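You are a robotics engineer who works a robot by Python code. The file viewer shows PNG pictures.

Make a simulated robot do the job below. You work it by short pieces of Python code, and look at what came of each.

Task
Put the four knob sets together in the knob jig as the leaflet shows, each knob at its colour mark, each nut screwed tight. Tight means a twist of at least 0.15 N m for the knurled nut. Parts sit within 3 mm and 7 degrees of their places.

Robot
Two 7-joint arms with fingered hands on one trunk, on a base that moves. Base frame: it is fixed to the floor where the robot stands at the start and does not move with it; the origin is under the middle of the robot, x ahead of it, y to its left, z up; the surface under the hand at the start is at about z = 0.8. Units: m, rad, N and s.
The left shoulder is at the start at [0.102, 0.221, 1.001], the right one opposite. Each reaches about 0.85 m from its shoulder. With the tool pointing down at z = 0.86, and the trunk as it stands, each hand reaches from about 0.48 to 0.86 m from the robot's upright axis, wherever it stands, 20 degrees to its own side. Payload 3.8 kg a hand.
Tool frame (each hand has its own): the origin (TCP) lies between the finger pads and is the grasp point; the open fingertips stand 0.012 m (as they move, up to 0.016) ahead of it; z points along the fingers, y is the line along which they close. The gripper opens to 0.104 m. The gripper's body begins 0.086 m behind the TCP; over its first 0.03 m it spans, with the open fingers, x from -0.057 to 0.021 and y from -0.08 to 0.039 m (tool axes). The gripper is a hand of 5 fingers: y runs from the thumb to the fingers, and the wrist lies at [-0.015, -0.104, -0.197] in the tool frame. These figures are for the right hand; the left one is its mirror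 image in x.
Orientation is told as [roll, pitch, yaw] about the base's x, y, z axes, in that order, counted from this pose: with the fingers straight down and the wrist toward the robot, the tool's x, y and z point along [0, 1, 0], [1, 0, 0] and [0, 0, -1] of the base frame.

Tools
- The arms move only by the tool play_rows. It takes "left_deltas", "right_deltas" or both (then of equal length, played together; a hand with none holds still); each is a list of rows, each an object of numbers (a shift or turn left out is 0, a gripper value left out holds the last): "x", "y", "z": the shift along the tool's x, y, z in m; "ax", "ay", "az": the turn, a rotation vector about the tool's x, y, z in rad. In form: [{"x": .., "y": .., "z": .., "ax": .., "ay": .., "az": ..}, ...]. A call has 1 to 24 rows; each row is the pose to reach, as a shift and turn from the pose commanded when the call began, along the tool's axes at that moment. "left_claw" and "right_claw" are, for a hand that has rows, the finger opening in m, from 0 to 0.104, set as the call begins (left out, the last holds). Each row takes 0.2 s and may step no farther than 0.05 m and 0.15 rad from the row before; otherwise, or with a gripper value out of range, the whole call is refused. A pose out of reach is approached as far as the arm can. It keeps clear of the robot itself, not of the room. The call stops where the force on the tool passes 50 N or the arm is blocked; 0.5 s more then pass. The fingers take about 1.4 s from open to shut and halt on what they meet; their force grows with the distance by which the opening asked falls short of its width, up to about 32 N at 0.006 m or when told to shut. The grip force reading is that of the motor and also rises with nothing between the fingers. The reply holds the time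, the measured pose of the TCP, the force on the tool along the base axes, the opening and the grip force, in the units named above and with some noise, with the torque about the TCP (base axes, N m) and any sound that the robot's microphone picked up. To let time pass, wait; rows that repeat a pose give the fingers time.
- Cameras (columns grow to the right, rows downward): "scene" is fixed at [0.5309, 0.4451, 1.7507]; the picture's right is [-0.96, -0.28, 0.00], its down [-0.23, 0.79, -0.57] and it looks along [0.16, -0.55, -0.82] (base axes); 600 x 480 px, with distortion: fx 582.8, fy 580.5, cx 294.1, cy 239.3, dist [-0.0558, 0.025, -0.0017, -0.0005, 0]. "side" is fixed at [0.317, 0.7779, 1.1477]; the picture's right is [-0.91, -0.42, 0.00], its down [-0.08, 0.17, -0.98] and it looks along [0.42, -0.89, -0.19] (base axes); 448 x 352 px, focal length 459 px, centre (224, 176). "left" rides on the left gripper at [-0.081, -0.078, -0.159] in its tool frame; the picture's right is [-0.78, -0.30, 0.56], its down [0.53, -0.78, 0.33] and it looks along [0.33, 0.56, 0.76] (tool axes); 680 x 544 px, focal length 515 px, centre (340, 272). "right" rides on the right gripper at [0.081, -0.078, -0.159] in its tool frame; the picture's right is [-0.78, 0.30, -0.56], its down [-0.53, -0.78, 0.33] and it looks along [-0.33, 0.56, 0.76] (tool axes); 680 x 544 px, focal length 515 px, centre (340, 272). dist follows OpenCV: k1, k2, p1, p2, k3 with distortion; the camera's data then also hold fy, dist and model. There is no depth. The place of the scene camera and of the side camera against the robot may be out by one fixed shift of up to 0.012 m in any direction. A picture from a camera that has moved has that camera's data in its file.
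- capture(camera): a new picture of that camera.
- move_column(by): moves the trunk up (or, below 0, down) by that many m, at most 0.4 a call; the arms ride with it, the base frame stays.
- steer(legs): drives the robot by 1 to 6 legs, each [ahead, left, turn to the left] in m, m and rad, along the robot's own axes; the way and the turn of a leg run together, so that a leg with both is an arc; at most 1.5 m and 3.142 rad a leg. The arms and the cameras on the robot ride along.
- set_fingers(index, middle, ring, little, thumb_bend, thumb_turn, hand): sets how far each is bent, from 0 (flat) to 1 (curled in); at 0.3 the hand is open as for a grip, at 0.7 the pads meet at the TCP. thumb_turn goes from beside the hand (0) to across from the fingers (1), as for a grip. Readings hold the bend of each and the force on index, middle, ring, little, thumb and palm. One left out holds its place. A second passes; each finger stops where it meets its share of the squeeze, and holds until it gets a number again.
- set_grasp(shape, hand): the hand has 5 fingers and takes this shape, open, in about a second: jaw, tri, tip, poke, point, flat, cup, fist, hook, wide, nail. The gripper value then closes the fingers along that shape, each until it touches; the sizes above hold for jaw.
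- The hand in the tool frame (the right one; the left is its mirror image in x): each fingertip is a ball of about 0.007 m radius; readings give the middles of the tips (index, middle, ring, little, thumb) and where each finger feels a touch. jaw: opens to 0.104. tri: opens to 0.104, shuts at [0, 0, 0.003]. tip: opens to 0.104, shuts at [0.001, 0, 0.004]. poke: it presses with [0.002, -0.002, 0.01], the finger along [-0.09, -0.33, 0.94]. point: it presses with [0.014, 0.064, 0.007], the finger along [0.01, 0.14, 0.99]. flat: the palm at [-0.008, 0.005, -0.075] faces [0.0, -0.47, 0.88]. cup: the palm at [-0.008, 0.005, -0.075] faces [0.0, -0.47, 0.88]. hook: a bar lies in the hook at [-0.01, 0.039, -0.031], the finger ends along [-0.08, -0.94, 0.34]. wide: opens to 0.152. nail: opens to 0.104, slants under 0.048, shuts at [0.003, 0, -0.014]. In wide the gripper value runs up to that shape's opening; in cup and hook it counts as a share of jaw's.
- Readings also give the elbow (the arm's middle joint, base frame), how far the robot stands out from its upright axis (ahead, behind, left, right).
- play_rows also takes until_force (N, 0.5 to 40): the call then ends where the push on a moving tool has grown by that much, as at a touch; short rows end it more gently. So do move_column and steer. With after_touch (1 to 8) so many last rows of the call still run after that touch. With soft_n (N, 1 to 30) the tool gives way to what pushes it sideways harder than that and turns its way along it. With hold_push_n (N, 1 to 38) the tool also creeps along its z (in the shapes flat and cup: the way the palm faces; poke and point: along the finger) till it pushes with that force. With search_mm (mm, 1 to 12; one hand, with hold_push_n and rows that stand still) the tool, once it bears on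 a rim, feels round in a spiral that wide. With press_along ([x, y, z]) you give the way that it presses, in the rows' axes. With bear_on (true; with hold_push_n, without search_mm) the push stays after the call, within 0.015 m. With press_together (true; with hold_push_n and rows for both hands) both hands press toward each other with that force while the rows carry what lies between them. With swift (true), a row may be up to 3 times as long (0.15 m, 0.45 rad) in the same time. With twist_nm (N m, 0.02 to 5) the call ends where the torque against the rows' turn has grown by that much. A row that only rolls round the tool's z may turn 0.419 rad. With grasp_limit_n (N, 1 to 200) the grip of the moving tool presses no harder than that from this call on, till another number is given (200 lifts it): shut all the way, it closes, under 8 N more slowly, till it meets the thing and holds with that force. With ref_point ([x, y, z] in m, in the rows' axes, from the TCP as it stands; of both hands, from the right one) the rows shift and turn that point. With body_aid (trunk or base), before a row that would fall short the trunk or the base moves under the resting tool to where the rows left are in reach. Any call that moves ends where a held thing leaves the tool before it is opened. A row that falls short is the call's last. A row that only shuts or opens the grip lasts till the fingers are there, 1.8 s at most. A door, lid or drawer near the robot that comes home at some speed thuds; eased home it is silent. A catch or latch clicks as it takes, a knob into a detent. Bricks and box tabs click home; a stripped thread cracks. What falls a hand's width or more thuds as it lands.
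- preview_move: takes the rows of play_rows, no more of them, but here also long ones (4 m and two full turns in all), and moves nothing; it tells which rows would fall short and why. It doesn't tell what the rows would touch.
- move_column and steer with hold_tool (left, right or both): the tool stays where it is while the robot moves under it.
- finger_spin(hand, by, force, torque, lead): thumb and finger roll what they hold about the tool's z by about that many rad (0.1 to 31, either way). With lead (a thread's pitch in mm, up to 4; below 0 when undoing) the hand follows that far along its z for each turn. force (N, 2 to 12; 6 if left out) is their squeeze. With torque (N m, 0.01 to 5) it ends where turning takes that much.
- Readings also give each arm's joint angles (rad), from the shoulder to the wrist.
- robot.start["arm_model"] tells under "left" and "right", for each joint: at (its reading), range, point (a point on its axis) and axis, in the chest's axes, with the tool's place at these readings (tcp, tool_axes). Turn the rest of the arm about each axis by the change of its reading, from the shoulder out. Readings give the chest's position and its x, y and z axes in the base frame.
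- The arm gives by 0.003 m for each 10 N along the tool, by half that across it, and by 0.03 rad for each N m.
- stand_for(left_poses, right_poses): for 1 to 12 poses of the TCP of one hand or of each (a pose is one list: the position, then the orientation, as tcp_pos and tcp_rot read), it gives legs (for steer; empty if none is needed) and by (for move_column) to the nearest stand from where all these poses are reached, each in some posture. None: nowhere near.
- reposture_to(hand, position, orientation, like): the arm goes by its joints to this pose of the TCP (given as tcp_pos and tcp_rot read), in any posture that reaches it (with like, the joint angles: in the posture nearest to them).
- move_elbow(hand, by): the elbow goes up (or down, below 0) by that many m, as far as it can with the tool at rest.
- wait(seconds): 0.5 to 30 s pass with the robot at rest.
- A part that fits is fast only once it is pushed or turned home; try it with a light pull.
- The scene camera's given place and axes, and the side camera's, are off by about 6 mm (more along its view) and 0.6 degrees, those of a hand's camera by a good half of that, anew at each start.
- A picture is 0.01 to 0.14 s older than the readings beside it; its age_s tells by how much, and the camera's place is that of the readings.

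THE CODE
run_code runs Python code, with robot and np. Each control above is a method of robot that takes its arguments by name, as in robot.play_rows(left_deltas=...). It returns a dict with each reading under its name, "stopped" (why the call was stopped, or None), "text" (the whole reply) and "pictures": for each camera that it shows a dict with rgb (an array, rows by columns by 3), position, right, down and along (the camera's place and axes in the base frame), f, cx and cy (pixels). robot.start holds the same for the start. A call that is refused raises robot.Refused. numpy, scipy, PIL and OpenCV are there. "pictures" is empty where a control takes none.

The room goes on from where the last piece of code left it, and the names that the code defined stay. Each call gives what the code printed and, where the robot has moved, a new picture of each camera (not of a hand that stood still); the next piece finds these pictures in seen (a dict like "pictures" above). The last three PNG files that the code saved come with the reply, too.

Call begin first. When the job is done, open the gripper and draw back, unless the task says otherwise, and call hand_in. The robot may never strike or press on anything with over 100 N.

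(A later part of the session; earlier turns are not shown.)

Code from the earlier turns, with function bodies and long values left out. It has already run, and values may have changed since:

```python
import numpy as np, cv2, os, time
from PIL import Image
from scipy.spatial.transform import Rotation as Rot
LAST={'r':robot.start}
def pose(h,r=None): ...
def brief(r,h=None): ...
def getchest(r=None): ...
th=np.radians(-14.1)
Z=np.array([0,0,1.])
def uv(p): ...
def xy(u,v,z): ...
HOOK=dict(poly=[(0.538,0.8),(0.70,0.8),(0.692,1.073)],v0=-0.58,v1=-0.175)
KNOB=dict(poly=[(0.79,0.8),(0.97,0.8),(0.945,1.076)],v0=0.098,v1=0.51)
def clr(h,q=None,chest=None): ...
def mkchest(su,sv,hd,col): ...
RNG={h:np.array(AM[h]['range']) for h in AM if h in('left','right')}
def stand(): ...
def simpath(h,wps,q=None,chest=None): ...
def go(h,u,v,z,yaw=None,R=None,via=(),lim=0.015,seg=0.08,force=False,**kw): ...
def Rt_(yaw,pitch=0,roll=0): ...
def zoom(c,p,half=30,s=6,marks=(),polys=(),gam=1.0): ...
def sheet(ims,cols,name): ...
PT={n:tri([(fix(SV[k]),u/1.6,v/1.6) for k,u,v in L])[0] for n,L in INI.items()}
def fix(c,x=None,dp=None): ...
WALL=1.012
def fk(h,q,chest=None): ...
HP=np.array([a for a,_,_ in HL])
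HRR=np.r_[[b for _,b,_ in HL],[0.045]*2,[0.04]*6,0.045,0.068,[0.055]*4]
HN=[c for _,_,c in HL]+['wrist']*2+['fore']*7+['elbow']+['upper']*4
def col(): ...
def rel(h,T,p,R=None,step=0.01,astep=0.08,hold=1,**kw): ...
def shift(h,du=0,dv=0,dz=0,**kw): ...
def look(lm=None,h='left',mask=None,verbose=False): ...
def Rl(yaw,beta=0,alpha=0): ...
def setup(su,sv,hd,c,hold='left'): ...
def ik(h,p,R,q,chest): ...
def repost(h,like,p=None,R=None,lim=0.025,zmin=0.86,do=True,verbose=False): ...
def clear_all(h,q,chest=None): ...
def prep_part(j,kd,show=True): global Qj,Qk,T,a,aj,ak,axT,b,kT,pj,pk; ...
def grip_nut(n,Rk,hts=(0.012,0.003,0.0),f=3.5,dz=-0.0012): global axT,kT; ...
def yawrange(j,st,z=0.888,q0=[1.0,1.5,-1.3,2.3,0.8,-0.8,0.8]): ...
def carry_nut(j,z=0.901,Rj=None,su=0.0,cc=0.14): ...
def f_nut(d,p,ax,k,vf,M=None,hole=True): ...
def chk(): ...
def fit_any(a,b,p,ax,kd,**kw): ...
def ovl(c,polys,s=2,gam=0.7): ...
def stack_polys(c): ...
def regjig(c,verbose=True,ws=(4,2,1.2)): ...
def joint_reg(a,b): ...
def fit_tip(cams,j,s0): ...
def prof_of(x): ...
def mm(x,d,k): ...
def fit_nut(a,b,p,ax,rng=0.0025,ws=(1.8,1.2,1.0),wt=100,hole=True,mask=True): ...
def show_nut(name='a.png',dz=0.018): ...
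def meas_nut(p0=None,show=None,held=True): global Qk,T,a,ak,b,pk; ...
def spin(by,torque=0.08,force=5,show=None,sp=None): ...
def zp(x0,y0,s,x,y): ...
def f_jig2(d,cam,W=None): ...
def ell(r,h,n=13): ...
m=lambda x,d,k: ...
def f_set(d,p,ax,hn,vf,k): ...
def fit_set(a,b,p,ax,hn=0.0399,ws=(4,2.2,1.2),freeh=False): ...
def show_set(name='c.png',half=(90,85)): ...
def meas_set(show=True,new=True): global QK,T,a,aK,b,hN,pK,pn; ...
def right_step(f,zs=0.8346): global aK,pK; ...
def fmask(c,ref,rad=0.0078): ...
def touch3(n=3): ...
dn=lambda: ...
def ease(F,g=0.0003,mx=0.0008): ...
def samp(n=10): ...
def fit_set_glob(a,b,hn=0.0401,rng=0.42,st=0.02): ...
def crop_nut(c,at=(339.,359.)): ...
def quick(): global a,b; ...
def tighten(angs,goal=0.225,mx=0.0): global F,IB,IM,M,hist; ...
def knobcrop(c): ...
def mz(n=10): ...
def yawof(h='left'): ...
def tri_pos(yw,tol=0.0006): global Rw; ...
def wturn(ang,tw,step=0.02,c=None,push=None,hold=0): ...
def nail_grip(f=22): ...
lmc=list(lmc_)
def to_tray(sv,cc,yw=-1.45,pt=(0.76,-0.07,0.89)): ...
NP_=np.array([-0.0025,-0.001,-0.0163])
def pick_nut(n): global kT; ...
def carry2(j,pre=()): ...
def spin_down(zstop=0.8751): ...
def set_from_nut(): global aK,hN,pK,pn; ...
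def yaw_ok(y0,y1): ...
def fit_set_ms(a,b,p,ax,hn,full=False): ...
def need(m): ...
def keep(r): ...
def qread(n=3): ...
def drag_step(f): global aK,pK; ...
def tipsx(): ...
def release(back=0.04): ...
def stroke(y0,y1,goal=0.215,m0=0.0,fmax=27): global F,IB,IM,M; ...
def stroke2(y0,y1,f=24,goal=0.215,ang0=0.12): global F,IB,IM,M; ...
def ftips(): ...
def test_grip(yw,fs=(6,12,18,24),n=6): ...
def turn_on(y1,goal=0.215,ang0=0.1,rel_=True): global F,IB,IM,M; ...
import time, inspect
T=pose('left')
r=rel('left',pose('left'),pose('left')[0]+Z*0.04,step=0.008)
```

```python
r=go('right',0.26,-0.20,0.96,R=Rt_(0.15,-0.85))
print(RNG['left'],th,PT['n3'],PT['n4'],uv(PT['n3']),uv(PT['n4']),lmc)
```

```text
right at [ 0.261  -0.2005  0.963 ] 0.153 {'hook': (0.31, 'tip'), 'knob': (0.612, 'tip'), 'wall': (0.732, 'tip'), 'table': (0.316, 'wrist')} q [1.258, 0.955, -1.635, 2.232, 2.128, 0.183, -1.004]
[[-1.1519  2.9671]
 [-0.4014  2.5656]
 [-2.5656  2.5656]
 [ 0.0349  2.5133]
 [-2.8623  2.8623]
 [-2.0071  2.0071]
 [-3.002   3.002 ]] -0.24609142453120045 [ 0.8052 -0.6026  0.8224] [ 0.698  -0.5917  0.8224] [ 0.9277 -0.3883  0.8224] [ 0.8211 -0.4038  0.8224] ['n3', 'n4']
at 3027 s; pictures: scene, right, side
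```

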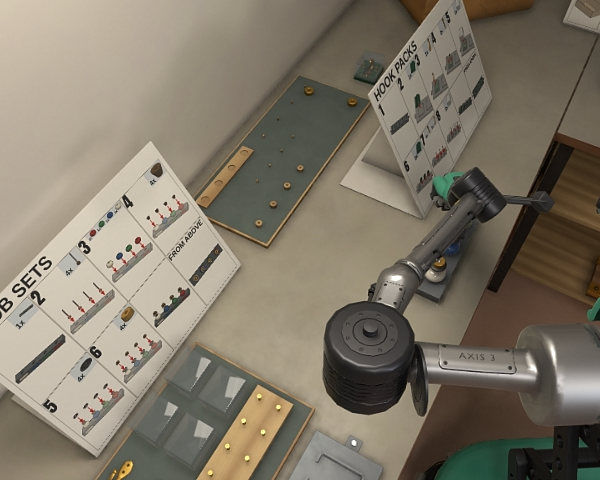

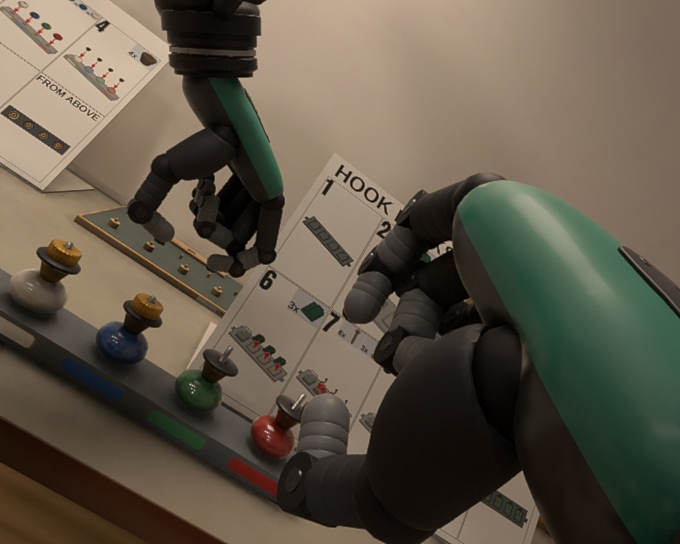

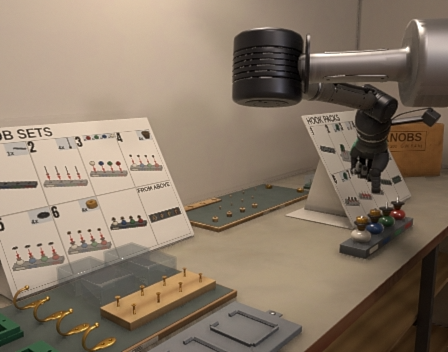

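```python
print(HOOK,KNOB,WALL)
from scipy.optimize import minimize
def opt_reach(tgt,pin,al=(-0.025,-0.025),be=(0,0),sv=(-0.1,0.1),q0=[1.5,1.3,-1.3,1.0,1.7,-1.1,-0.5],x0=None,q4min=0.45,sumax=0.085,hd=(-1.4,-0.7)):
    def unpack(x): return x[:7],x[7:11],x[11:14]
    def cons_eq(x):
        q,st,(yw,b_,a_)=unpack(x);R=Rl(yw,b_,a_);p,RR,_,_=fk('left',q,mkchest(*st))
        return np.r_[p-(tgt-R@pin),0.3*Rot.from_matrix(R@RR.T).as_rotvec()]
    def cons_in(x):
        q,st,_=unpack(x);D,nm,*_=clear_all('left',q,mkchest(*st))
        return np.r_[D[0]-x[14],D[1]-x[14],D[2]+0.012-np.minimum(x[14],0.03),D[3]-x[14]]
    lo=RNG['left'][:,0]+0.1;hi=RNG['left'][:,1]-0.1;lo=lo.copy();lo[3]=q4min
    bd=list(zip(lo,hi))+[(0,sumax),sv,hd,(0.0,0.14),(-2.4,0.3),be,al,(-0.1,0.1)]
    x0=np.r_[q0,0.08,-0.06,-1.03,0.03,-1.6,0,np.mean(al),0] if x0 is None else x0
    o=minimize(lambda x:-x[14],x0,method='SLSQP',bounds=bd,constraints=[dict(type='eq',fun=cons_eq),dict(type='ineq',fun=cons_in)],options=dict(maxiter=60))
    q,st,ang=unpack(o.x);print(np.round(q,2),'stand',np.round(st,3),'yaw,be,al',np.round(ang,2),'c',round(o.x[14],3),'e',round(np.abs(cons_eq(o.x)).max(),4),clr('left',q,mkchest(*st)));return o.x
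t0=time.time()
for n in ('n3','n4'):
    print(n)
    opt_reach(PT[n],NP_)
    opt_reach(PT[n],NP_,be=(-0.3,0.3))
print(time.time()-t0)
```

```text
{'poly': [(0.541, 0.8), (0.7, 0.8), (0.692, 1.073)], 'v0': -0.605, 'v1': -0.175} {'poly': [(0.79, 0.8), (0.97, 0.8), (0.945, 1.076)], 'v0': 0.098, 'v1': 0.51} 1.012
n3
[ 1.92  1.25 -1.6   0.9   1.65 -0.9  -0.1 ] stand [ 0.085 -0.081 -1.152  0.   ] yaw,be,al [-0.87  0.   -0.02] c 0.005 e 0.0 {'hook': (0.005, 'fore'), 'knob': (0.237, 'elbow'), 'wall': (0.02, 'lit'), 'table': (0.067, 'upper')}
[ 1.91  1.25 -1.59  0.91  1.75 -0.85 -0.72] stand [ 0.085 -0.075 -1.151  0.   ] yaw,be,al [-1.35  0.3  -0.02] c 0.01 e 0.0 {'hook': (0.01, 'fore'), 'knob': (0.232, 'elbow'), 'wall': (0.034, 'lit'), 'table': (0.066, 'upper')}
n4
[ 1.93  1.25 -1.62  1.09  1.93 -0.97 -0.58] stand [ 0.085 -0.037 -1.15   0.   ] yaw,be,al [-1.46  0.   -0.02] c 0.006 e 0.0 {'hook': (0.006, 'cam'), 'knob': (0.214, 'elbow'), 'wall': (0.125, 'lit'), 'table': (0.067, 'upper')}
[ 1.9   1.25 -1.61  1.04  2.04 -0.94 -0.25] stand [ 0.085 -0.03  -1.151  0.   ] yaw,be,al [-1.14 -0.3  -0.02] c 0.019 e 0.0 {'hook': (0.019, 'fore'), 'knob': (0.208, 'elbow'), 'wall': (0.113, 'lit'), 'table': (0.065, 'upper')}
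2.1907432079315186
at 3027 s; pictures: none, as the robot has not moved
```

```python
print(np.round(HP,3).tolist(),HRR,HN)
for n in ('n3','n4'):
    print(n)
    for pin in ([-0.014,0.064,0.007],[-0.002,-0.002,0.01]):
        for al in (0,0.2,0.35,0.5):
            x=opt_reach(PT[n],np.array(pin),al=(al,al),q4min=0.6)
print('pinch limits')
for u,v in ((0.91,-0.30),(0.91,-0.27),(0.84,-0.33),(0.84,-0.30),(0.84,-0.27),(0.87,-0.30)):
    print(u,v,end=' ');opt_reach(xy(u,v,0.8224),NP_,q4min=0.6)
```

```text
[[0.0, 0.012, -0.003], [0.0, -0.015, -0.003], [0.0, 0.028, -0.03], [0.0, 0.028, -0.06], [-0.04, 0.015, -0.065], [0.0, -0.04, -0.04], [-0.015, 0.0, -0.095], [-0.015, -0.035, -0.115], [-0.015, -0.07, -0.15], [0.085, -0.084, -0.17], [0.04, -0.085, -0.17]] [0.014 0.014 0.014 0.016 0.022 0.02  0.042 0.046 0.047 0.028 0.02  0.045 0.045 0.04  0.04  0.04  0.04  0.04  0.04  0.045 0.068 0.055 0.055 0.055 0.055] ['tip', 'tip', 'idx', 'idx', 'lit', 'thb', 'palm', 'palm', 'body', 'cam', 'cam', 'wrist', 'wrist', 'fore', 'fore', 'fore', 'fore', 'fore', 'fore', 'fore', 'elbow', 'upper', 'upper', 'upper', 'upper']
n3
[ 2.03  1.25 -1.68  0.87  1.83 -1.   -0.4 ] stand [ 0.085 -0.019 -1.151  0.   ] yaw,be,al [-1.1  0.   0. ] c 0.053 e 0.0 {'hook': (0.053, 'fore'), 'knob': (0.2, 'fore'), 'wall': (0.036, 'lit'), 'table': (0.073, 'upper')}
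[ 2.14  1.24 -1.73  0.83  1.7  -1.23 -0.26] stand [ 0.085 -0.073 -1.151  0.   ] yaw,be,al [-0.98  0.    0.2 ] c 0.02 e 0.0 {'hook': (0.02, 'fore'), 'knob': (0.241, 'elbow'), 'wall': (0.036, 'lit'), 'table': (0.078, 'upper')}
[ 2.15  1.24 -1.69  0.77  1.56 -1.42 -0.08] stand [ 0.085 -0.1   -1.183  0.   ] yaw,be,al [-0.79  0.    0.35] c -0.012 e 0.0 {'hook': (-0.012, 'fore'), 'knob': (0.27, 'elbow'), 'wall': (0.039, 'lit'), 'table': (0.079, 'upper')}
[ 2.33  1.29 -2.13  0.6   1.69 -1.47  0.23] stand [ 0.085 -0.1   -1.347  0.027] yaw,be,al [-0.4  0.   0.5] c -0.02 e 0.0 {'hook': (-0.02, 'fore'), 'knob': (0.328, 'elbow'), 'wall': (0.038, 'palm'), 'table': (0.112, 'upper')}
[ 2.05  1.25 -1.69  0.88  1.67 -0.97 -0.12] stand [ 0.085 -0.091 -1.151  0.   ] yaw,be,al [-0.87  0.    0.  ] c -0.001 e 0.0 {'hook': (-0.001, 'fore'), 'knob': (0.248, 'elbow'), 'wall': (0.019, 'lit'), 'table': (0.073, 'upper')}
[ 2.36  1.27 -2.47  0.6   2.08 -1.03 -0.2 ] stand [ 0.085 -0.1   -1.346  0.032] yaw,be,al [-0.76  0.    0.2 ] c -0.02 e 0.0 {'hook': (-0.02, 'fore'), 'knob': (0.328, 'fore'), 'wall': (0.01, 'lit'), 'table': (0.117, 'upper')}
[ 2.64  1.34 -2.47  0.6   1.59 -1.23  0.93] stand [ 0.085 -0.1   -1.4    0.   ] yaw,be,al [0.3  0.   0.35] c -0.03 e 0.0511 {'hook': (-0.031, 'fore'), 'knob': (0.33, 'elbow'), 'wall': (-0.006, 'palm'), 'table': (0.086, 'upper')}
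[ 2.62  1.43 -2.47  0.6   1.81 -1.38  0.91] stand [ 0.085 -0.1   -1.395  0.   ] yaw,be,al [0.3 0.  0.5] c -0.044 e 0.049 {'hook': (-0.045, 'fore'), 'knob': (0.301, 'fore'), 'wall': (0.02, 'palm'), 'table': (0.077, 'upper')}
n4
[ 2.02  1.25 -1.67  0.91  2.1  -1.21 -0.96] stand [ 0.085 -0.023 -1.151  0.   ] yaw,be,al [-1.68  0.    0.  ] c 0.044 e 0.0 {'hook': (0.044, 'fore'), 'knob': (0.207, 'fore'), 'wall': (0.086, 'wrist'), 'table': (0.072, 'upper')}
[ 2.16  1.24 -1.77  1.03  1.85 -1.28 -0.56] stand [ 0.085 -0.032 -1.152  0.   ] yaw,be,al [-1.47  0.    0.2 ] c 0.018 e 0.0 {'hook': (0.018, 'cam'), 'knob': (0.222, 'elbow'), 'wall': (0.113, 'wrist'), 'table': (0.079, 'upper')}
[ 2.    1.18 -2.47  0.79  2.37 -1.03 -0.95] stand [ 0.085 -0.1   -1.264  0.14 ] yaw,be,al [-1.57  0.    0.35] c 0.029 e 0.0 {'hook': (0.029, 'cam'), 'knob': (0.333, 'fore'), 'wall': (0.105, 'wrist'), 'table': (0.172, 'wrist')}
[ 2.    1.21 -2.47  0.71  2.26 -1.17 -0.95] stand [ 0.085 -0.1   -1.363  0.14 ] yaw,be,al [-1.63  0.    0.5 ] c 0.032 e 0.0 {'hook': (0.032, 'fore'), 'knob': (0.365, 'fore'), 'wall': (0.102, 'wrist'), 'table': (0.185, 'wrist')}
[ 2.05  1.25 -1.69  1.11  1.87 -1.02 -0.44] stand [ 0.085 -0.038 -1.151  0.   ] yaw,be,al [-1.39  0.    0.  ] c 0.002 e 0.0 {'hook': (0.002, 'cam'), 'knob': (0.219, 'elbow'), 'wall': (0.124, 'lit'), 'table': (0.073, 'upper')}
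[ 2.13  1.24 -1.75  1.14  1.67 -1.19 -0.11] stand [ 0.085 -0.076 -1.151  0.   ] yaw,be,al [-1.14  0.    0.2 ] c -0.016 e 0.0 {'hook': (-0.016, 'fore'), 'knob': (0.243, 'elbow'), 'wall': (0.118, 'lit'), 'table': (0.077, 'upper')}
[ 2.29  1.24 -2.05  0.86  2.01 -1.48 -1.25] stand [ 0.085 -0.1   -1.276  0.01 ] yaw,be,al [-2.1   0.    0.35] c -0.028 e 0.0 {'hook': (-0.028, 'fore'), 'knob': (0.308, 'elbow'), 'wall': (0.104, 'wrist'), 'table': (0.093, 'upper')}
[ 2.28  1.24 -2.    0.91  1.67 -1.46  0.22] stand [ 0.085 -0.1   -1.262  0.004] yaw,be,al [-0.69  0.    0.5 ] c -0.03 e 0.0 {'hook': (-0.03, 'fore'), 'knob': (0.302, 'elbow'), 'wall': (0.098, 'palm'), 'table': (0.088, 'upper')}
pinch limits
0.91 -0.3 [ 2.07  1.24 -1.86  0.77  2.14 -0.98 -0.74] stand [ 0.085 -0.007 -1.151  0.   ] yaw,be,al [-1.27  0.   -0.02] c 0.074 e 0.0 {'hook': (0.074, 'fore'), 'knob': (0.182, 'fore'), 'wall': (0.035, 'lit'), 'table': (0.074, 'upper')}
0.91 -0.27 [ 1.97  1.26 -1.84  0.68  2.27 -1.05 -0.98] stand [ 0.085 -0.001 -1.178  0.018] yaw,be,al [-1.39  0.   -0.02] c 0.09 e 0.0 {'hook': (0.09, 'cam'), 'knob': (0.169, 'fore'), 'wall': (0.036, 'lit'), 'table': (0.09, 'upper')}
0.84 -0.33 [ 1.92  1.25 -1.61  0.87  2.17 -1.21 -1.09] stand [ 0.085 -0.02  -1.151  0.   ] yaw,be,al [-1.75  0.   -0.02] c 0.052 e 0.0 {'hook': (0.052, 'cam'), 'knob': (0.195, 'fore'), 'wall': (0.079, 'wrist'), 'table': (0.067, 'upper')}
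0.84 -0.3 [ 1.92  1.25 -1.6   0.8   2.22 -1.34 -1.27] stand [ 0.085 -0.015 -1.151  0.   ] yaw,be,al [-1.89  0.   -0.02] c 0.066 e 0.0 {'hook': (0.066, 'cam'), 'knob': (0.185, 'fore'), 'wall': (0.066, 'wrist'), 'table': (0.067, 'upper')}
0.84 -0.27 [ 2.02  1.25 -1.83  0.73  2.37 -1.4  -1.45] stand [ 0.085 -0.006 -1.161  0.008] yaw,be,al [-2.    0.   -0.02] c 0.08 e 0.0 {'hook': (0.08, 'cam'), 'knob': (0.177, 'fore'), 'wall': (0.057, 'wrist'), 'table': (0.08, 'upper')}
0.87 -0.3 [ 2.03  1.24 -1.79  0.76  2.26 -1.19 -1.11] stand [ 0.085 -0.011 -1.151  0.   ] yaw,be,al [-1.65  0.   -0.02] c 0.072 e 0.0 {'hook': (0.072, 'cam'), 'knob': (0.183, 'fore'), 'wall': (0.061, 'wrist'), 'table': (0.072, 'upper')}
at 3027 s; pictures: none, as the robot has not moved
```

```python
print(LAST['r']['stands out'])
for n in ('n3','n4'):
    for al in (0,-0.06):
        x=opt_reach(PT[n],np.array([-0.014,0.064,0.007]),al=(al,al),q4min=0.6,sumax=0.08,hd=(-1.03,-1.03))
to_tray(-0.025,0.05)
```

```text
[0.502, 0.357, 0.58, 0.503]
[ 2.    1.13 -1.65  0.85  1.83 -1.   -0.4 ] stand [ 0.08  -0.054 -1.03   0.   ] yaw,be,al [-1.08  0.    0.  ] c 0.047 e 0.0 {'hook': (0.047, 'fore'), 'knob': (0.206, 'fore'), 'wall': (0.038, 'lit'), 'table': (0.072, 'upper')}
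[ 1.97  1.13 -1.63  0.81  1.94 -0.97 -0.56] stand [ 0.08 -0.05 -1.03  0.  ] yaw,be,al [-1.16  0.   -0.06] c 0.057 e 0.0 {'hook': (0.057, 'fore'), 'knob': (0.197, 'fore'), 'wall': (0.034, 'lit'), 'table': (0.07, 'upper')}
[ 1.99  1.13 -1.63  0.89  2.11 -1.21 -0.97] stand [ 0.08  -0.057 -1.03   0.   ] yaw,be,al [-1.67  0.    0.  ] c 0.039 e 0.0 {'hook': (0.039, 'fore'), 'knob': (0.212, 'fore'), 'wall': (0.088, 'wrist'), 'table': (0.072, 'upper')}
[ 1.97  1.13 -1.63  0.87  2.18 -1.18 -1.03] stand [ 0.08 -0.05 -1.03  0.  ] yaw,be,al [-1.68  0.   -0.06] c 0.046 e 0.0 {'hook': (0.046, 'cam'), 'knob': (0.204, 'fore'), 'wall': (0.085, 'wrist'), 'table': (0.07, 'upper')}
left at [ 0.6167 -0.0405  0.9205] -1.448 {'hook': (0.093, 'idx'), 'knob': (0.228, 'palm'), 'wall': (0.33, 'wrist'), 'table': (0.215, 'wrist')} q [0.848, 1.754, -0.97, 1.812, 1.963, -0.724, -0.506]
col 0.11 None
left at [ 0.7628 -0.0705  0.8886] -1.45 {'hook': (0.089, 'idx'), 'knob': (0.11, 'wrist'), 'wall': (0.186, 'lit'), 'table': (0.163, 'elbow')} q [1.065, 1.265, -0.768, 1.035, 1.789, -1.148, -0.833]
stand [ 0.0828 -0.0249 -1.0239] None [0.451, 0.375, 0.672, 0.509] None
col 0.05 None
{'hook': (0.09, 'idx'), 'knob': (0.114, 'wrist'), 'wall': (0.189, 'lit'), 'table': (0.171, 'upper')} [0.93, 2.1, -1.023, 1.712, 2.517, -0.859, -1.04] [ 0.347 -0.323  0.964]
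at 3038 s; pictures: scene, right, left, side
```

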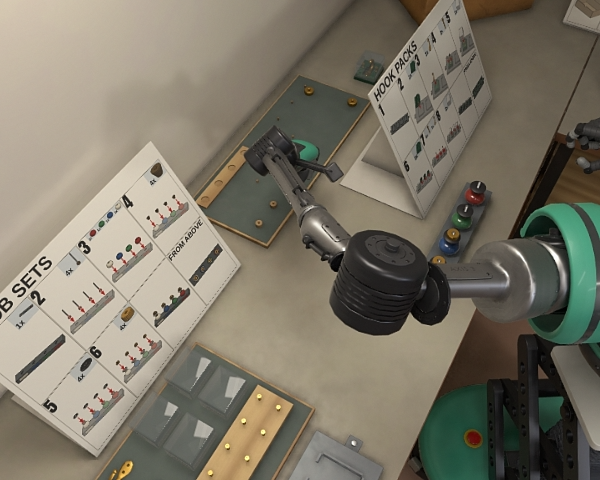

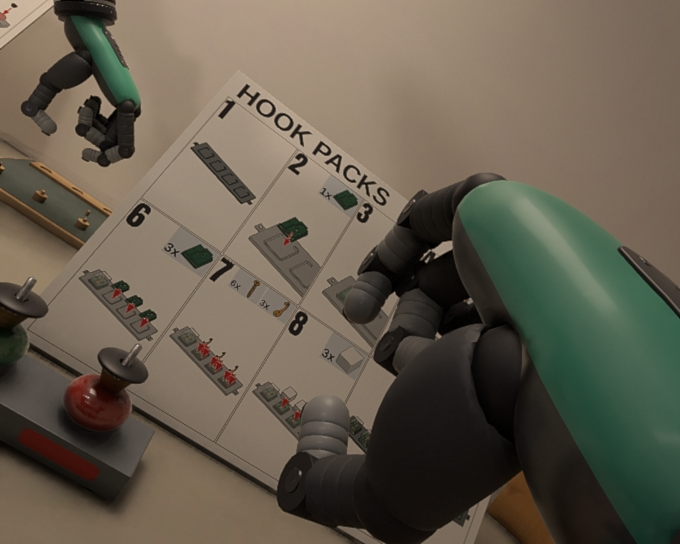

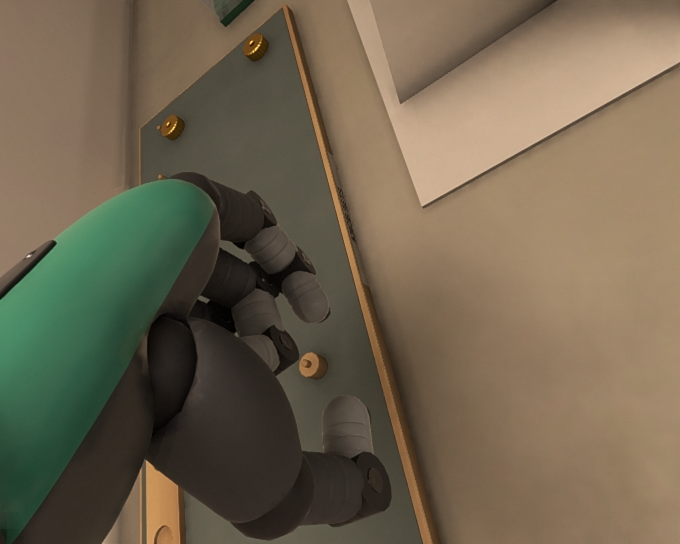

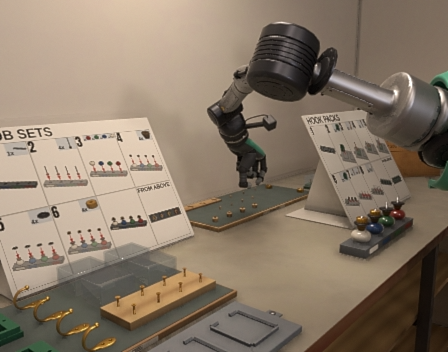

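```python
r=keep(robot.set_grasp(shape='point',hand='left'));print(r['left_fingertips'])
r=go('left',0.85,-0.17,0.875,R=Rl(-1.45))
setup(0.08,-0.05,-1.03,0.01)
print(LAST['r']['left_joint angles'],clr('left'))
qb=repost('left',[1.95,1.2,-1.7,1.2,2.2,-1.1,-0.9],do=False)
c=look(lmc,verbose=True)
sheet([zoom(c,PT[n],half=30,s=10,gam=0.7) for n in ('n3','n4')],2,'a.png')
```

```text
[[-0.0141, 0.0611, 0.002], [0.0106, -0.0084, -0.0523], [0.0247, -0.0104, -0.0602], [0.0376, -0.0093, -0.0607], [-0.0184, 0.0336, -0.0271]]
left at [ 0.8502 -0.1695  0.8741] -1.449 {'hook': (0.074, 'cam'), 'knob': (0.116, 'wrist'), 'wall': (0.097, 'lit'), 'table': (0.11, 'elbow')} q [0.812, 1.386, -0.342, 1.185, 1.784, -1.251, -0.789]
stand [ 0.0808 -0.0494 -1.0189] None [0.564, 0.357, 0.709, 0.513] None
col 0.03 None
[0.747, 1.569, -0.375, 1.227, 2.004, -1.199, -0.843] {'hook': (0.074, 'cam'), 'knob': (0.115, 'wrist'), 'wall': (0.1, 'lit'), 'table': (0.126, 'elbow')}
  repost to [ 2.09  1.56 -1.73  1.22  2.01 -1.19 -0.85] err 0.0 zmin 0.874 dev 0.003 {'hook': (0.073, 'cam'), 'knob': (0.115, 'wrist'), 'wall': (0.098, 'lit'), 'table': (0.125, 'elbow')}
reg ['n3', 'n4'] [-1.   0.5 -0.7  0.5  0.4 -0.4] [0.3 0.2]
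at 3044 s; pictures: scene, right, left, side, a.png
```

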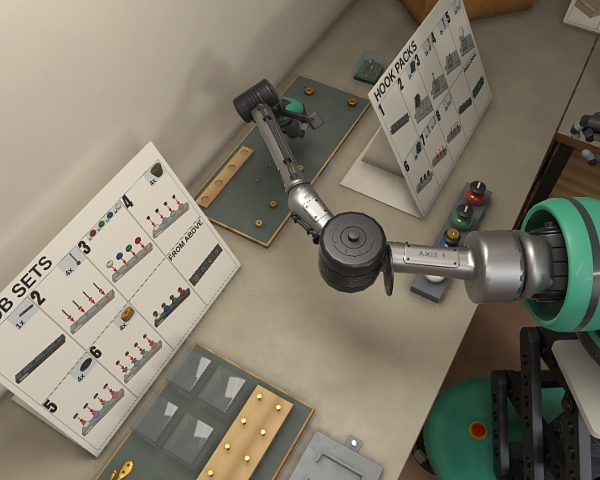

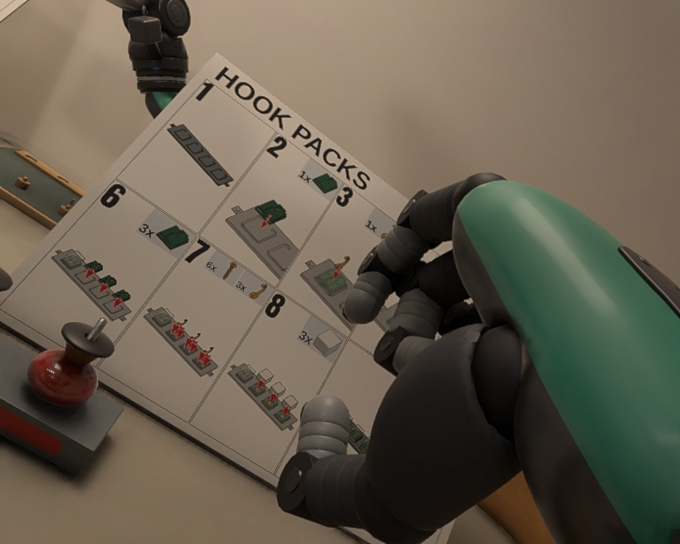

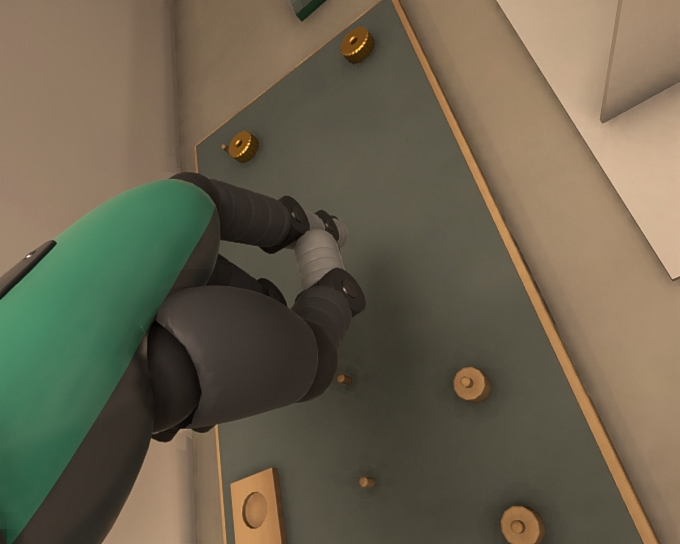

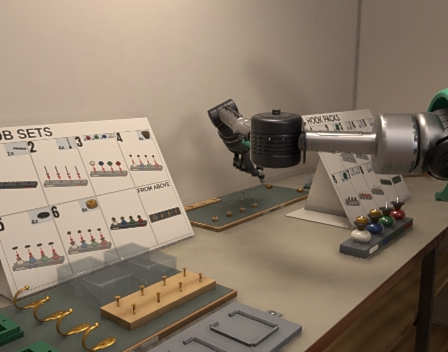

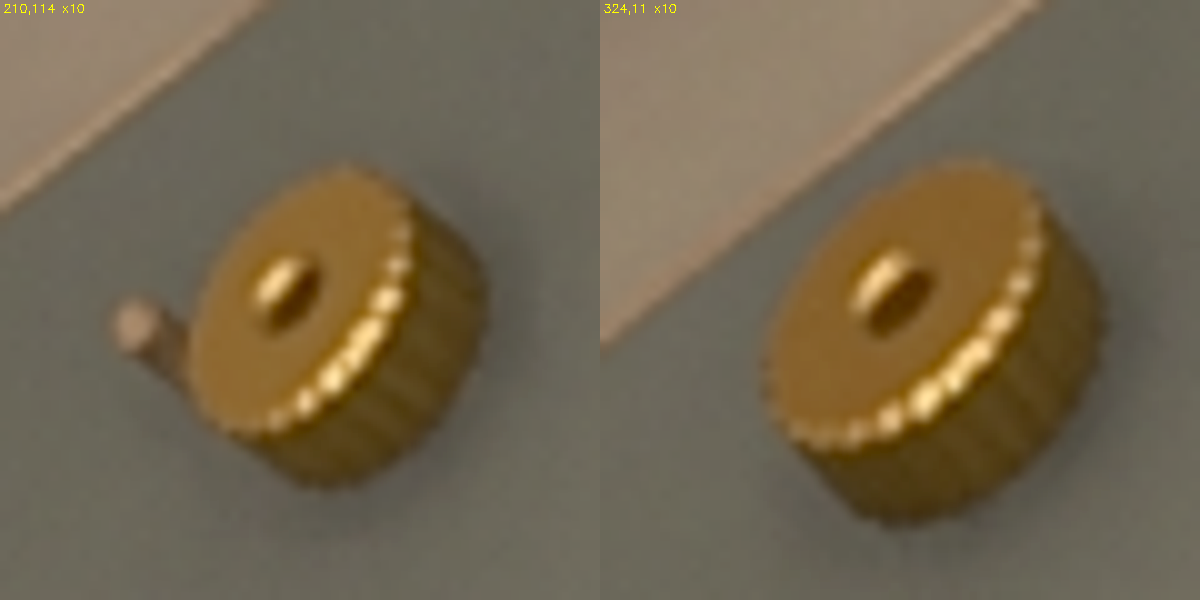

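```python
qb=repost('left',[1.95,1.5,-1.6,1.2,2.0,-1.1,-0.9])
TIP=np.array([-0.0141,0.0611,0.002])
for n,yws in (('n4',(-1.55,-1.65,-1.75)),('n3',(-1.1,-1.2,-1.3))):
    for yw in yws:
        for al in (0,-0.06):
            Rk=Rl(yw,0,al);tg=PT[n]+Z*0.007-Rk@TIP
            q,w,e=simpath('left',[(tg+Z*0.012,Rk),(tg,Rk)]);print(n,yw,al,np.round(uv(tg),3),np.round(q,2),w,round(e,4))
```

```text
repost to [ 1.96  1.56 -1.6   1.22  2.01 -1.2  -0.85] err 0.0 zmin 0.875 dev 0.003 {'hook': (0.072, 'cam'), 'knob': (0.115, 'wrist'), 'wall': (0.098, 'lit'), 'table': (0.125, 'elbow')}
  now [ 0.8502 -0.1703  0.8747] [0.759, 1.553, -0.365, 1.218, 1.981, -1.215, -0.838] None col 0.03
n4 -1.55 0 [ 0.834 -0.342  0.831] [ 1.3   0.94 -0.52  0.92  1.41 -1.35 -0.79] {'hook': (0.02, 'fore'), 'knob': (0.133, 'wrist'), 'wall': (0.1, 'lit'), 'table': (0.05, 'elbow')} 0.0
n4 -1.55 -0.06 [ 0.834 -0.342  0.828] [ 1.24  0.97 -0.49  0.96  1.47 -1.29 -0.81] {'hook': (0.025, 'cam'), 'knob': (0.132, 'wrist'), 'wall': (0.1, 'lit'), 'table': (0.044, 'elbow')} 0.0
n4 -1.65 0 [ 0.84  -0.344  0.831] [ 1.4   0.88 -0.54  0.76  1.4  -1.41 -0.96] {'hook': (0.014, 'fore'), 'knob': (0.133, 'wrist'), 'wall': (0.091, 'wrist'), 'table': (0.058, 'elbow')} 0.0
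n4 -1.65 -0.06 [ 0.84  -0.344  0.828] [ 1.34  0.9  -0.51  0.79  1.47 -1.37 -0.98] {'hook': (0.024, 'fore'), 'knob': (0.132, 'wrist'), 'wall': (0.091, 'wrist'), 'table': (0.053, 'elbow')} 0.0
n4 -1.75 0 [ 0.846 -0.346  0.831] [ 1.54  0.79 -0.57  0.51  1.37 -1.47 -1.17] {'hook': (0.001, 'fore'), 'knob': (0.131, 'wrist'), 'wall': (0.077, 'wrist'), 'table': (0.061, 'elbow')} 0.0
n4 -1.75 -0.06 [ 0.846 -0.346  0.828] [ 1.49  0.82 -0.54  0.55  1.44 -1.44 -1.18] {'hook': (0.01, 'fore'), 'knob': (0.13, 'wrist'), 'wall': (0.075, 'wrist'), 'table': (0.059, 'elbow')} 0.0
n3 -1.1 0 [ 0.913 -0.327  0.831] [ 1.46  0.87 -0.57  0.64  1.17 -1.19 -0.54] {'hook': (0.02, 'fore'), 'knob': (0.131, 'wrist'), 'wall': (0.035, 'lit'), 'table': (0.062, 'elbow')} 0.0
n3 -1.1 -0.06 [ 0.913 -0.327  0.828] [ 1.36  0.92 -0.54  0.75  1.23 -1.13 -0.51] {'hook': (0.033, 'fore'), 'knob': (0.129, 'wrist'), 'wall': (0.037, 'lit'), 'table': (0.058, 'elbow')} 0.0
n3 -1.2 0 [ 0.919 -0.326  0.831] [ 1.63  0.77 -0.58  0.34  1.17 -1.2  -0.8 ] {'hook': (0.009, 'fore'), 'knob': (0.13, 'wrist'), 'wall': (0.029, 'lit'), 'table': (0.064, 'elbow')} 0.0002
n3 -1.2 -0.06 [ 0.919 -0.326  0.828] [ 1.48  0.85 -0.54  0.53  1.25 -1.17 -0.74] {'hook': (0.025, 'fore'), 'knob': (0.129, 'wrist'), 'wall': (0.03, 'lit'), 'table': (0.062, 'elbow')} 0.0
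n3 -1.3 0 [ 0.925 -0.326  0.831] [ 1.52  0.83 -0.52  0.52  1.2  -1.28 -0.83] {'hook': (0.015, 'fore'), 'knob': (0.129, 'wrist'), 'wall': (0.032, 'lit'), 'table': (0.066, 'elbow')} 0.0182
n3 -1.3 -0.06 [ 0.925 -0.326  0.828] [ 1.76  0.71 -0.56  0.07  1.22 -1.18 -1.08] {'hook': (0.002, 'fore'), 'knob': (0.128, 'wrist'), 'wall': (0.03, 'lit'), 'table': (0.064, 'elbow')} 0.0081
at 3047 s; pictures: scene, side
```

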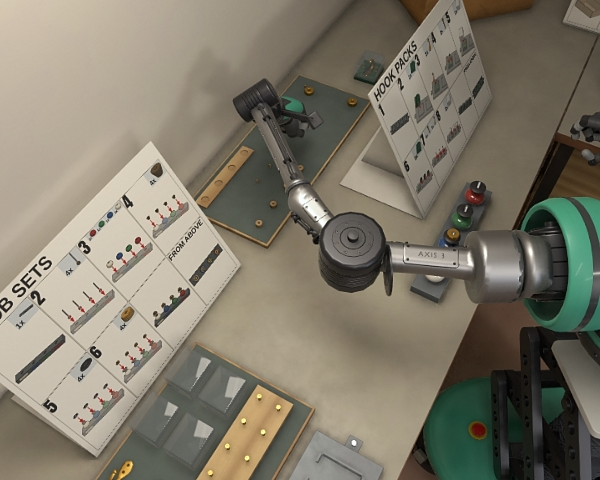

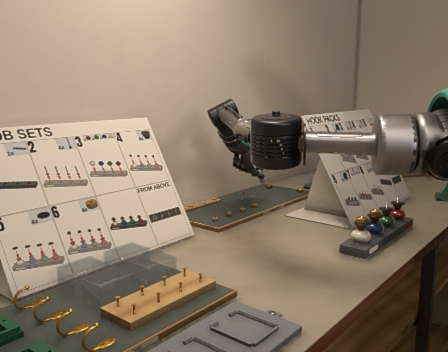

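```python
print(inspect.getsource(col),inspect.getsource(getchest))
ch=getchest();print(uv(ch[0]),uv(mkchest(*stand(),col())[0]),uv(np.array(LAST['r']['left_elbow'])) if 'left_elbow' in LAST['r'] else [k for k in LAST['r'].keys()])
def elbow_scan(tg,Rk,ch,seeds=((1.3,0.94,-0.5),(1.6,1.0,-1.0),(1.9,1.1,-1.5),(2.0,1.2,-1.9),(2.0,1.3,-2.3))):
    for s in seeds:
        q=ik('left',tg,Rk,list(s)+[0.9,1.9,-1.2,-0.9],ch);p,_,pts,_=fk('left',q,ch);print('   ',np.round(q,2),'elbow',np.round(uv(pts[3]),3),round(np.linalg.norm(p-tg),4),clr('left',q,ch))
for n,yw in (('n4',-1.6),('n3',-1.1)):
    Rk=Rl(yw,0,-0.06);tg=PT[n]+Z*0.007-Rk@TIP
    print(n,'now');elbow_scan(tg,Rk,ch)
    print(n,'col0');elbow_scan(tg,Rk,mkchest(*stand(),0))
```

```text
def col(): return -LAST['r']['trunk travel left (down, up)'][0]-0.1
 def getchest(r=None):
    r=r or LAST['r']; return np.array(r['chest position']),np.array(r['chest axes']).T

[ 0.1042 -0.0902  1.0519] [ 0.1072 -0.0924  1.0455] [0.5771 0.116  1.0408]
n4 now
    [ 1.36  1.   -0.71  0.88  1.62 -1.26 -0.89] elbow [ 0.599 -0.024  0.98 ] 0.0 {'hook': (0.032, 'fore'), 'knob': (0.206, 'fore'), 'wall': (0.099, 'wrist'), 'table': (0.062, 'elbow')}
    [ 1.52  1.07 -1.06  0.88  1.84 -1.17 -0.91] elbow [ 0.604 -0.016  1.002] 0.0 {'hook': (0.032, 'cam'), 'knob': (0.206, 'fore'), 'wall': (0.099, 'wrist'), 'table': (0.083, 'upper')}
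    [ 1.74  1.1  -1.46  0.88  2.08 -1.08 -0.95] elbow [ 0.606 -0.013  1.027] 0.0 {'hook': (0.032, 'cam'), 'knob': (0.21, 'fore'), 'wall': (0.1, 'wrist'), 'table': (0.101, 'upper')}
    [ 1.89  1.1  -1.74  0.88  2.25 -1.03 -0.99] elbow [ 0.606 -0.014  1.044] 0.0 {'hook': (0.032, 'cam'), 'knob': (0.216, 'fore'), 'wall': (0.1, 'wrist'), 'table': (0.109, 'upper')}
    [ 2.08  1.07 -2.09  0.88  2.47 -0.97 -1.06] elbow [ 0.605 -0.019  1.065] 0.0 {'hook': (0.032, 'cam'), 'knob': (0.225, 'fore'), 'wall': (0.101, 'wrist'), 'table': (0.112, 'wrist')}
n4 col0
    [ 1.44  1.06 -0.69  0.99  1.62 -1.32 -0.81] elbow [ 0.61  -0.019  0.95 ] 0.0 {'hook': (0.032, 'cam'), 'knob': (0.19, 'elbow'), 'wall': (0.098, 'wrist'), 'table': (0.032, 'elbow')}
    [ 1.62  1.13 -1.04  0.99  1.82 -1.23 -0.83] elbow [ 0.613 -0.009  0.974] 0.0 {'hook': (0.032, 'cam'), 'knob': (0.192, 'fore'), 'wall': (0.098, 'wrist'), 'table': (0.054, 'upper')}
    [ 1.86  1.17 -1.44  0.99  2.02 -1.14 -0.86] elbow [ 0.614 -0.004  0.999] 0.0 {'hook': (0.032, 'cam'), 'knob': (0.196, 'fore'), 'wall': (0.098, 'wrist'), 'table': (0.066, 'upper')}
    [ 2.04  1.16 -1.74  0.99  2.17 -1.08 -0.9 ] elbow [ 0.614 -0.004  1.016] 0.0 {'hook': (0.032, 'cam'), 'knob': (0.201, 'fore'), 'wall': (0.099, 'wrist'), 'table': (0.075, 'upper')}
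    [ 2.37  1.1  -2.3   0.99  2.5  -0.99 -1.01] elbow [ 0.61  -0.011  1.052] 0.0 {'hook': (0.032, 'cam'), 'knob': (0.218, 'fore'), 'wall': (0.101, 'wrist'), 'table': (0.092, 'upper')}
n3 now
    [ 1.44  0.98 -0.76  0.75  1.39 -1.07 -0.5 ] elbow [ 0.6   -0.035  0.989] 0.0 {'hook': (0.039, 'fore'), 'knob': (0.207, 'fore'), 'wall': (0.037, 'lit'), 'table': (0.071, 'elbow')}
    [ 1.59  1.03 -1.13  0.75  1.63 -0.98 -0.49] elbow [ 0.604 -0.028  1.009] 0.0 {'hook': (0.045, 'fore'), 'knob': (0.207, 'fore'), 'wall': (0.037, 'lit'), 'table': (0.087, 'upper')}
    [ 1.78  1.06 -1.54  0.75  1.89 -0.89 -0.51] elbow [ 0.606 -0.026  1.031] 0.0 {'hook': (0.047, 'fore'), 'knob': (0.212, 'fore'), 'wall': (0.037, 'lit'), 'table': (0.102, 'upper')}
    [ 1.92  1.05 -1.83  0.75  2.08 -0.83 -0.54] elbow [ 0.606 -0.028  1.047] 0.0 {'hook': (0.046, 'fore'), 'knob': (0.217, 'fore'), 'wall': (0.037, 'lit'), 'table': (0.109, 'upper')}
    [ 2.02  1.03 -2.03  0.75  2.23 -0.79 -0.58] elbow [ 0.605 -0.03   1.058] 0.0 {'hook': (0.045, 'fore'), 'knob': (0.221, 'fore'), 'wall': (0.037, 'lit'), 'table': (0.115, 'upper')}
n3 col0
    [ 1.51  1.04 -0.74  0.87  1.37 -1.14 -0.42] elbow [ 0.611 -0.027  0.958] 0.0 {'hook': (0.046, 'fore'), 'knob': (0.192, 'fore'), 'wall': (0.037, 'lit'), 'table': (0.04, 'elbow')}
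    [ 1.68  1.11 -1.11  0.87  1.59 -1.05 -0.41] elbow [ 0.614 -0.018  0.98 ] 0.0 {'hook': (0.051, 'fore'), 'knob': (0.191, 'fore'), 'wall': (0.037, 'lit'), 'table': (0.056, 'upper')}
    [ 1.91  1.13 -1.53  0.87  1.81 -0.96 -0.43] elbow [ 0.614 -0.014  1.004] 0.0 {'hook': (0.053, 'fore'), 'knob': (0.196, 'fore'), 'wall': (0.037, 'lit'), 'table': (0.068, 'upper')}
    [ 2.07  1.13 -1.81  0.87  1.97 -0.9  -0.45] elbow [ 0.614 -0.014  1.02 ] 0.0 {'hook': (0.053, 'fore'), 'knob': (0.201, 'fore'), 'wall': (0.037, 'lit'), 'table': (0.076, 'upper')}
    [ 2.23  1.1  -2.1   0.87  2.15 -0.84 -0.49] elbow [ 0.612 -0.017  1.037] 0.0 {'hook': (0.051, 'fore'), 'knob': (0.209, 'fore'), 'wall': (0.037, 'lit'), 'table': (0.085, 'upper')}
at 3047 s; pictures: none, as the robot has not moved
```

```python
def elbow_to(z=1.03,tol=0.008):
    e=LAST['r']['left_elbow'][2]
    if abs(e-z)>tol:
        r=keep(robot.move_elbow(hand='left',by=float(z-e)));print('  elbow',round(e,3),'->',r['left_elbow'][2],r['stopped'],r['left_joint angles'],clr('left'))
def go_in(tg,Rk,n=3,ez=1.03,lim=0.018):
    p0,Ra=pose('left');sl=Rot.from_matrix(Ra.T@Rk).as_rotvec()
    for s in np.linspace(0,1,n+1)[1:]:
        go('left',*uv(p0+(tg-p0)*s),R=Ra@Rot.from_rotvec(sl*s).as_matrix(),lim=lim,seg=0.05);elbow_to(ez)
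Rk=Rl(-1.58,0,-0.06);tg=PT['n4']+Z*0.007-Rk@TIP
go_in(tg+Z*0.022+xy(0,0.02,0),Rk,4)
c=look(lmc,verbose=True);T=fix(c)['T'];print('n4 in tool',np.round(T[1].T@(PT['n4']-T[0])*1000,1))
Image.fromarray(zoom(c,PT['n4'],half=90,s=5,gam=0.7)).save('a.png')
```

```text
left at [ 0.8474 -0.2072  0.8685] -1.483 {'hook': (0.05, 'cam'), 'knob': (0.145, 'fore'), 'wall': (0.101, 'wrist'), 'table': (0.085, 'elbow')} q [0.908, 1.37, -0.34, 1.182, 1.772, -1.304, -0.796]
  elbow 1.0 -> 1.0272 None [1.227, 1.454, -0.799, 1.183, 1.922, -1.215, -0.824] {'hook': (0.05, 'cam'), 'knob': (0.146, 'fore'), 'wall': (0.101, 'lit'), 'table': (0.11, 'elbow')}
left at [ 0.8434 -0.2475  0.8635] -1.512 {'hook': (0.031, 'cam'), 'knob': (0.165, 'fore'), 'wall': (0.104, 'wrist'), 'table': (0.1, 'elbow')} q [1.382, 1.368, -0.925, 1.154, 1.878, -1.213, -0.801]
  elbow 1.019 -> 1.0228 None [1.428, 1.372, -0.995, 1.148, 1.899, -1.197, -0.81] {'hook': (0.032, 'cam'), 'knob': (0.164, 'fore'), 'wall': (0.103, 'wrist'), 'table': (0.105, 'elbow')}
left at [ 0.8396 -0.2832  0.8575] -1.544 {'hook': (0.029, 'cam'), 'knob': (0.178, 'fore'), 'wall': (0.104, 'wrist'), 'table': (0.096, 'elbow')} q [1.449, 1.272, -0.986, 1.089, 1.861, -1.197, -0.815]
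  elbow 1.015 -> 1.0238 None [1.569, 1.292, -1.164, 1.087, 1.93, -1.162, -0.831] {'hook': (0.03, 'cam'), 'knob': (0.179, 'fore'), 'wall': (0.103, 'wrist'), 'table': (0.106, 'upper')}
left at [ 0.8338 -0.3232  0.8479] -1.586 {'hook': (0.029, 'cam'), 'knob': (0.196, 'fore'), 'wall': (0.103, 'wrist'), 'table': (0.1, 'upper')} q [1.623, 1.182, -1.23, 0.991, 1.95, -1.145, -0.869]
reg ['n4'] [ 1.3  0.3 -0.1  0.1 -0.1  0.3] [0.1]
n4 in tool [-12.9  79.9  30.9]
at 3054 s; pictures: scene, left, side, a.png
```

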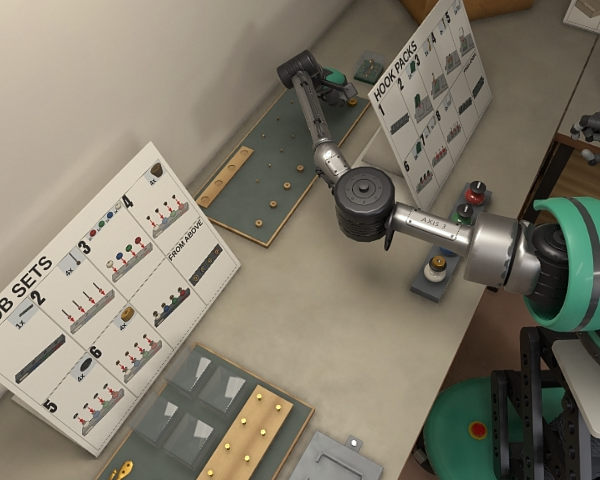

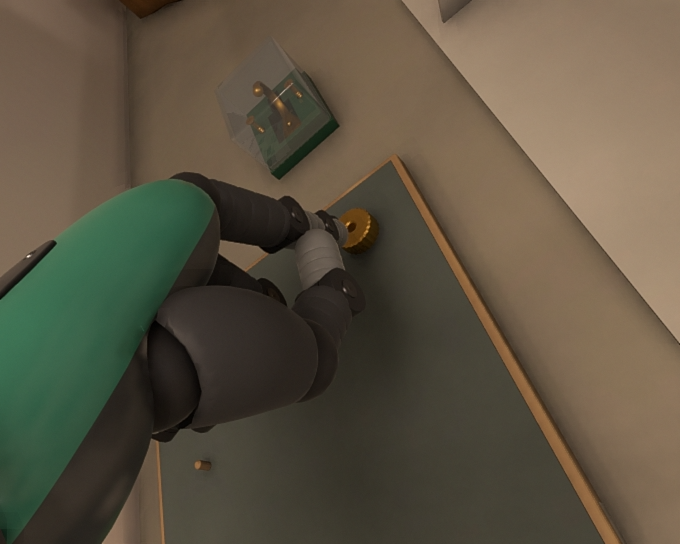

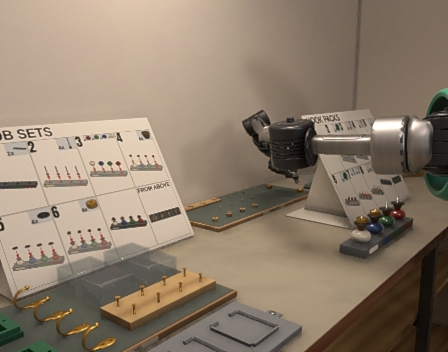

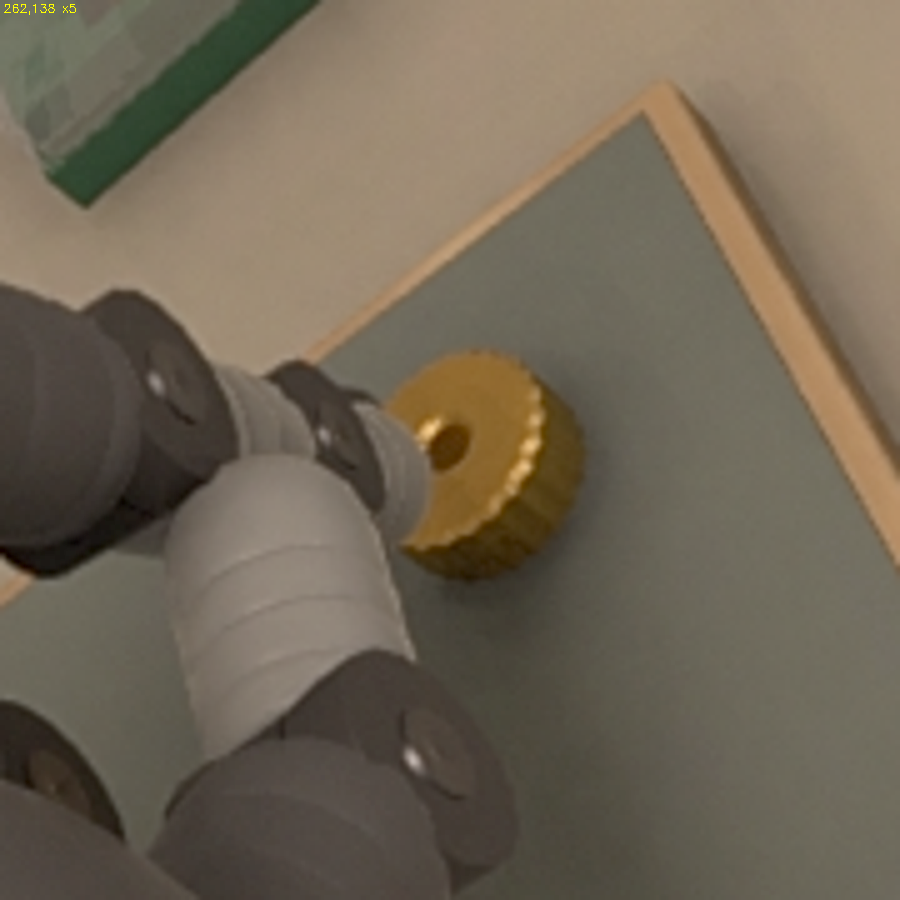

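```python
def tip_on(n,Rk,c):
    T=fix(c)['T'];tg=PT[n]+Z*0.007-Rk@TIP
    assert simpath('left',[(tg+Z*0.006,Rk),(tg,Rk)])[1]['hook'][0]>0.02
    r=rel('left',T,tg+Z*0.006,Rk,step=0.004,until_force=2);print(r['stopped'],clr('left'))
    r=shift('left',dz=-0.009,step=0.001,until_force=1.5);brief(r,'left');print(r.get('left_touch'),r['left_fingertips'][0])
    T=pose('left');print('tip centre',np.round(uv(T[0]+T[1]@np.array(r['left_fingertips'][0])),4),'nut',np.round(uv(PT[n]),4))
    return r
r=tip_on('n4',Rk,c)
c=look();Image.fromarray(zoom(c,PT['n4'],half=90,s=5,gam=0.7)).save('a.png')
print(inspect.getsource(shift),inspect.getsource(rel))
```

```text
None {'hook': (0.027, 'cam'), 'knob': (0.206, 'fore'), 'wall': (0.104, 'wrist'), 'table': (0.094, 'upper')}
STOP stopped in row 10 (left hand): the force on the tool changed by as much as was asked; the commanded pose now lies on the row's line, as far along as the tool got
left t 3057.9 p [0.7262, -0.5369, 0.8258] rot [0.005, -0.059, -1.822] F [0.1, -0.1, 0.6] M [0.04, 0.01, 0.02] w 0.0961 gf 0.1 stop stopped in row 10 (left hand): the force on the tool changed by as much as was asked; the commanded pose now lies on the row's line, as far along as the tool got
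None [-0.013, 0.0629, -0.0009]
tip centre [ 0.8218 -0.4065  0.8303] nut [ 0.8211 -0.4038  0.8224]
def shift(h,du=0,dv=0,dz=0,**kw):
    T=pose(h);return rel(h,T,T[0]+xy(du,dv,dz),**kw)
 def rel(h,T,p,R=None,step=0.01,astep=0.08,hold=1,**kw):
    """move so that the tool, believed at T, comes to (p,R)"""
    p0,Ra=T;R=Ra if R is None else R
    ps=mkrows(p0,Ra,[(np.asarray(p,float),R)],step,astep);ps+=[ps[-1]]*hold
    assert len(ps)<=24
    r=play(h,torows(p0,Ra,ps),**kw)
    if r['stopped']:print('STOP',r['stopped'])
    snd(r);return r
at 3058 s; pictures: scene, left, side, a.png
```

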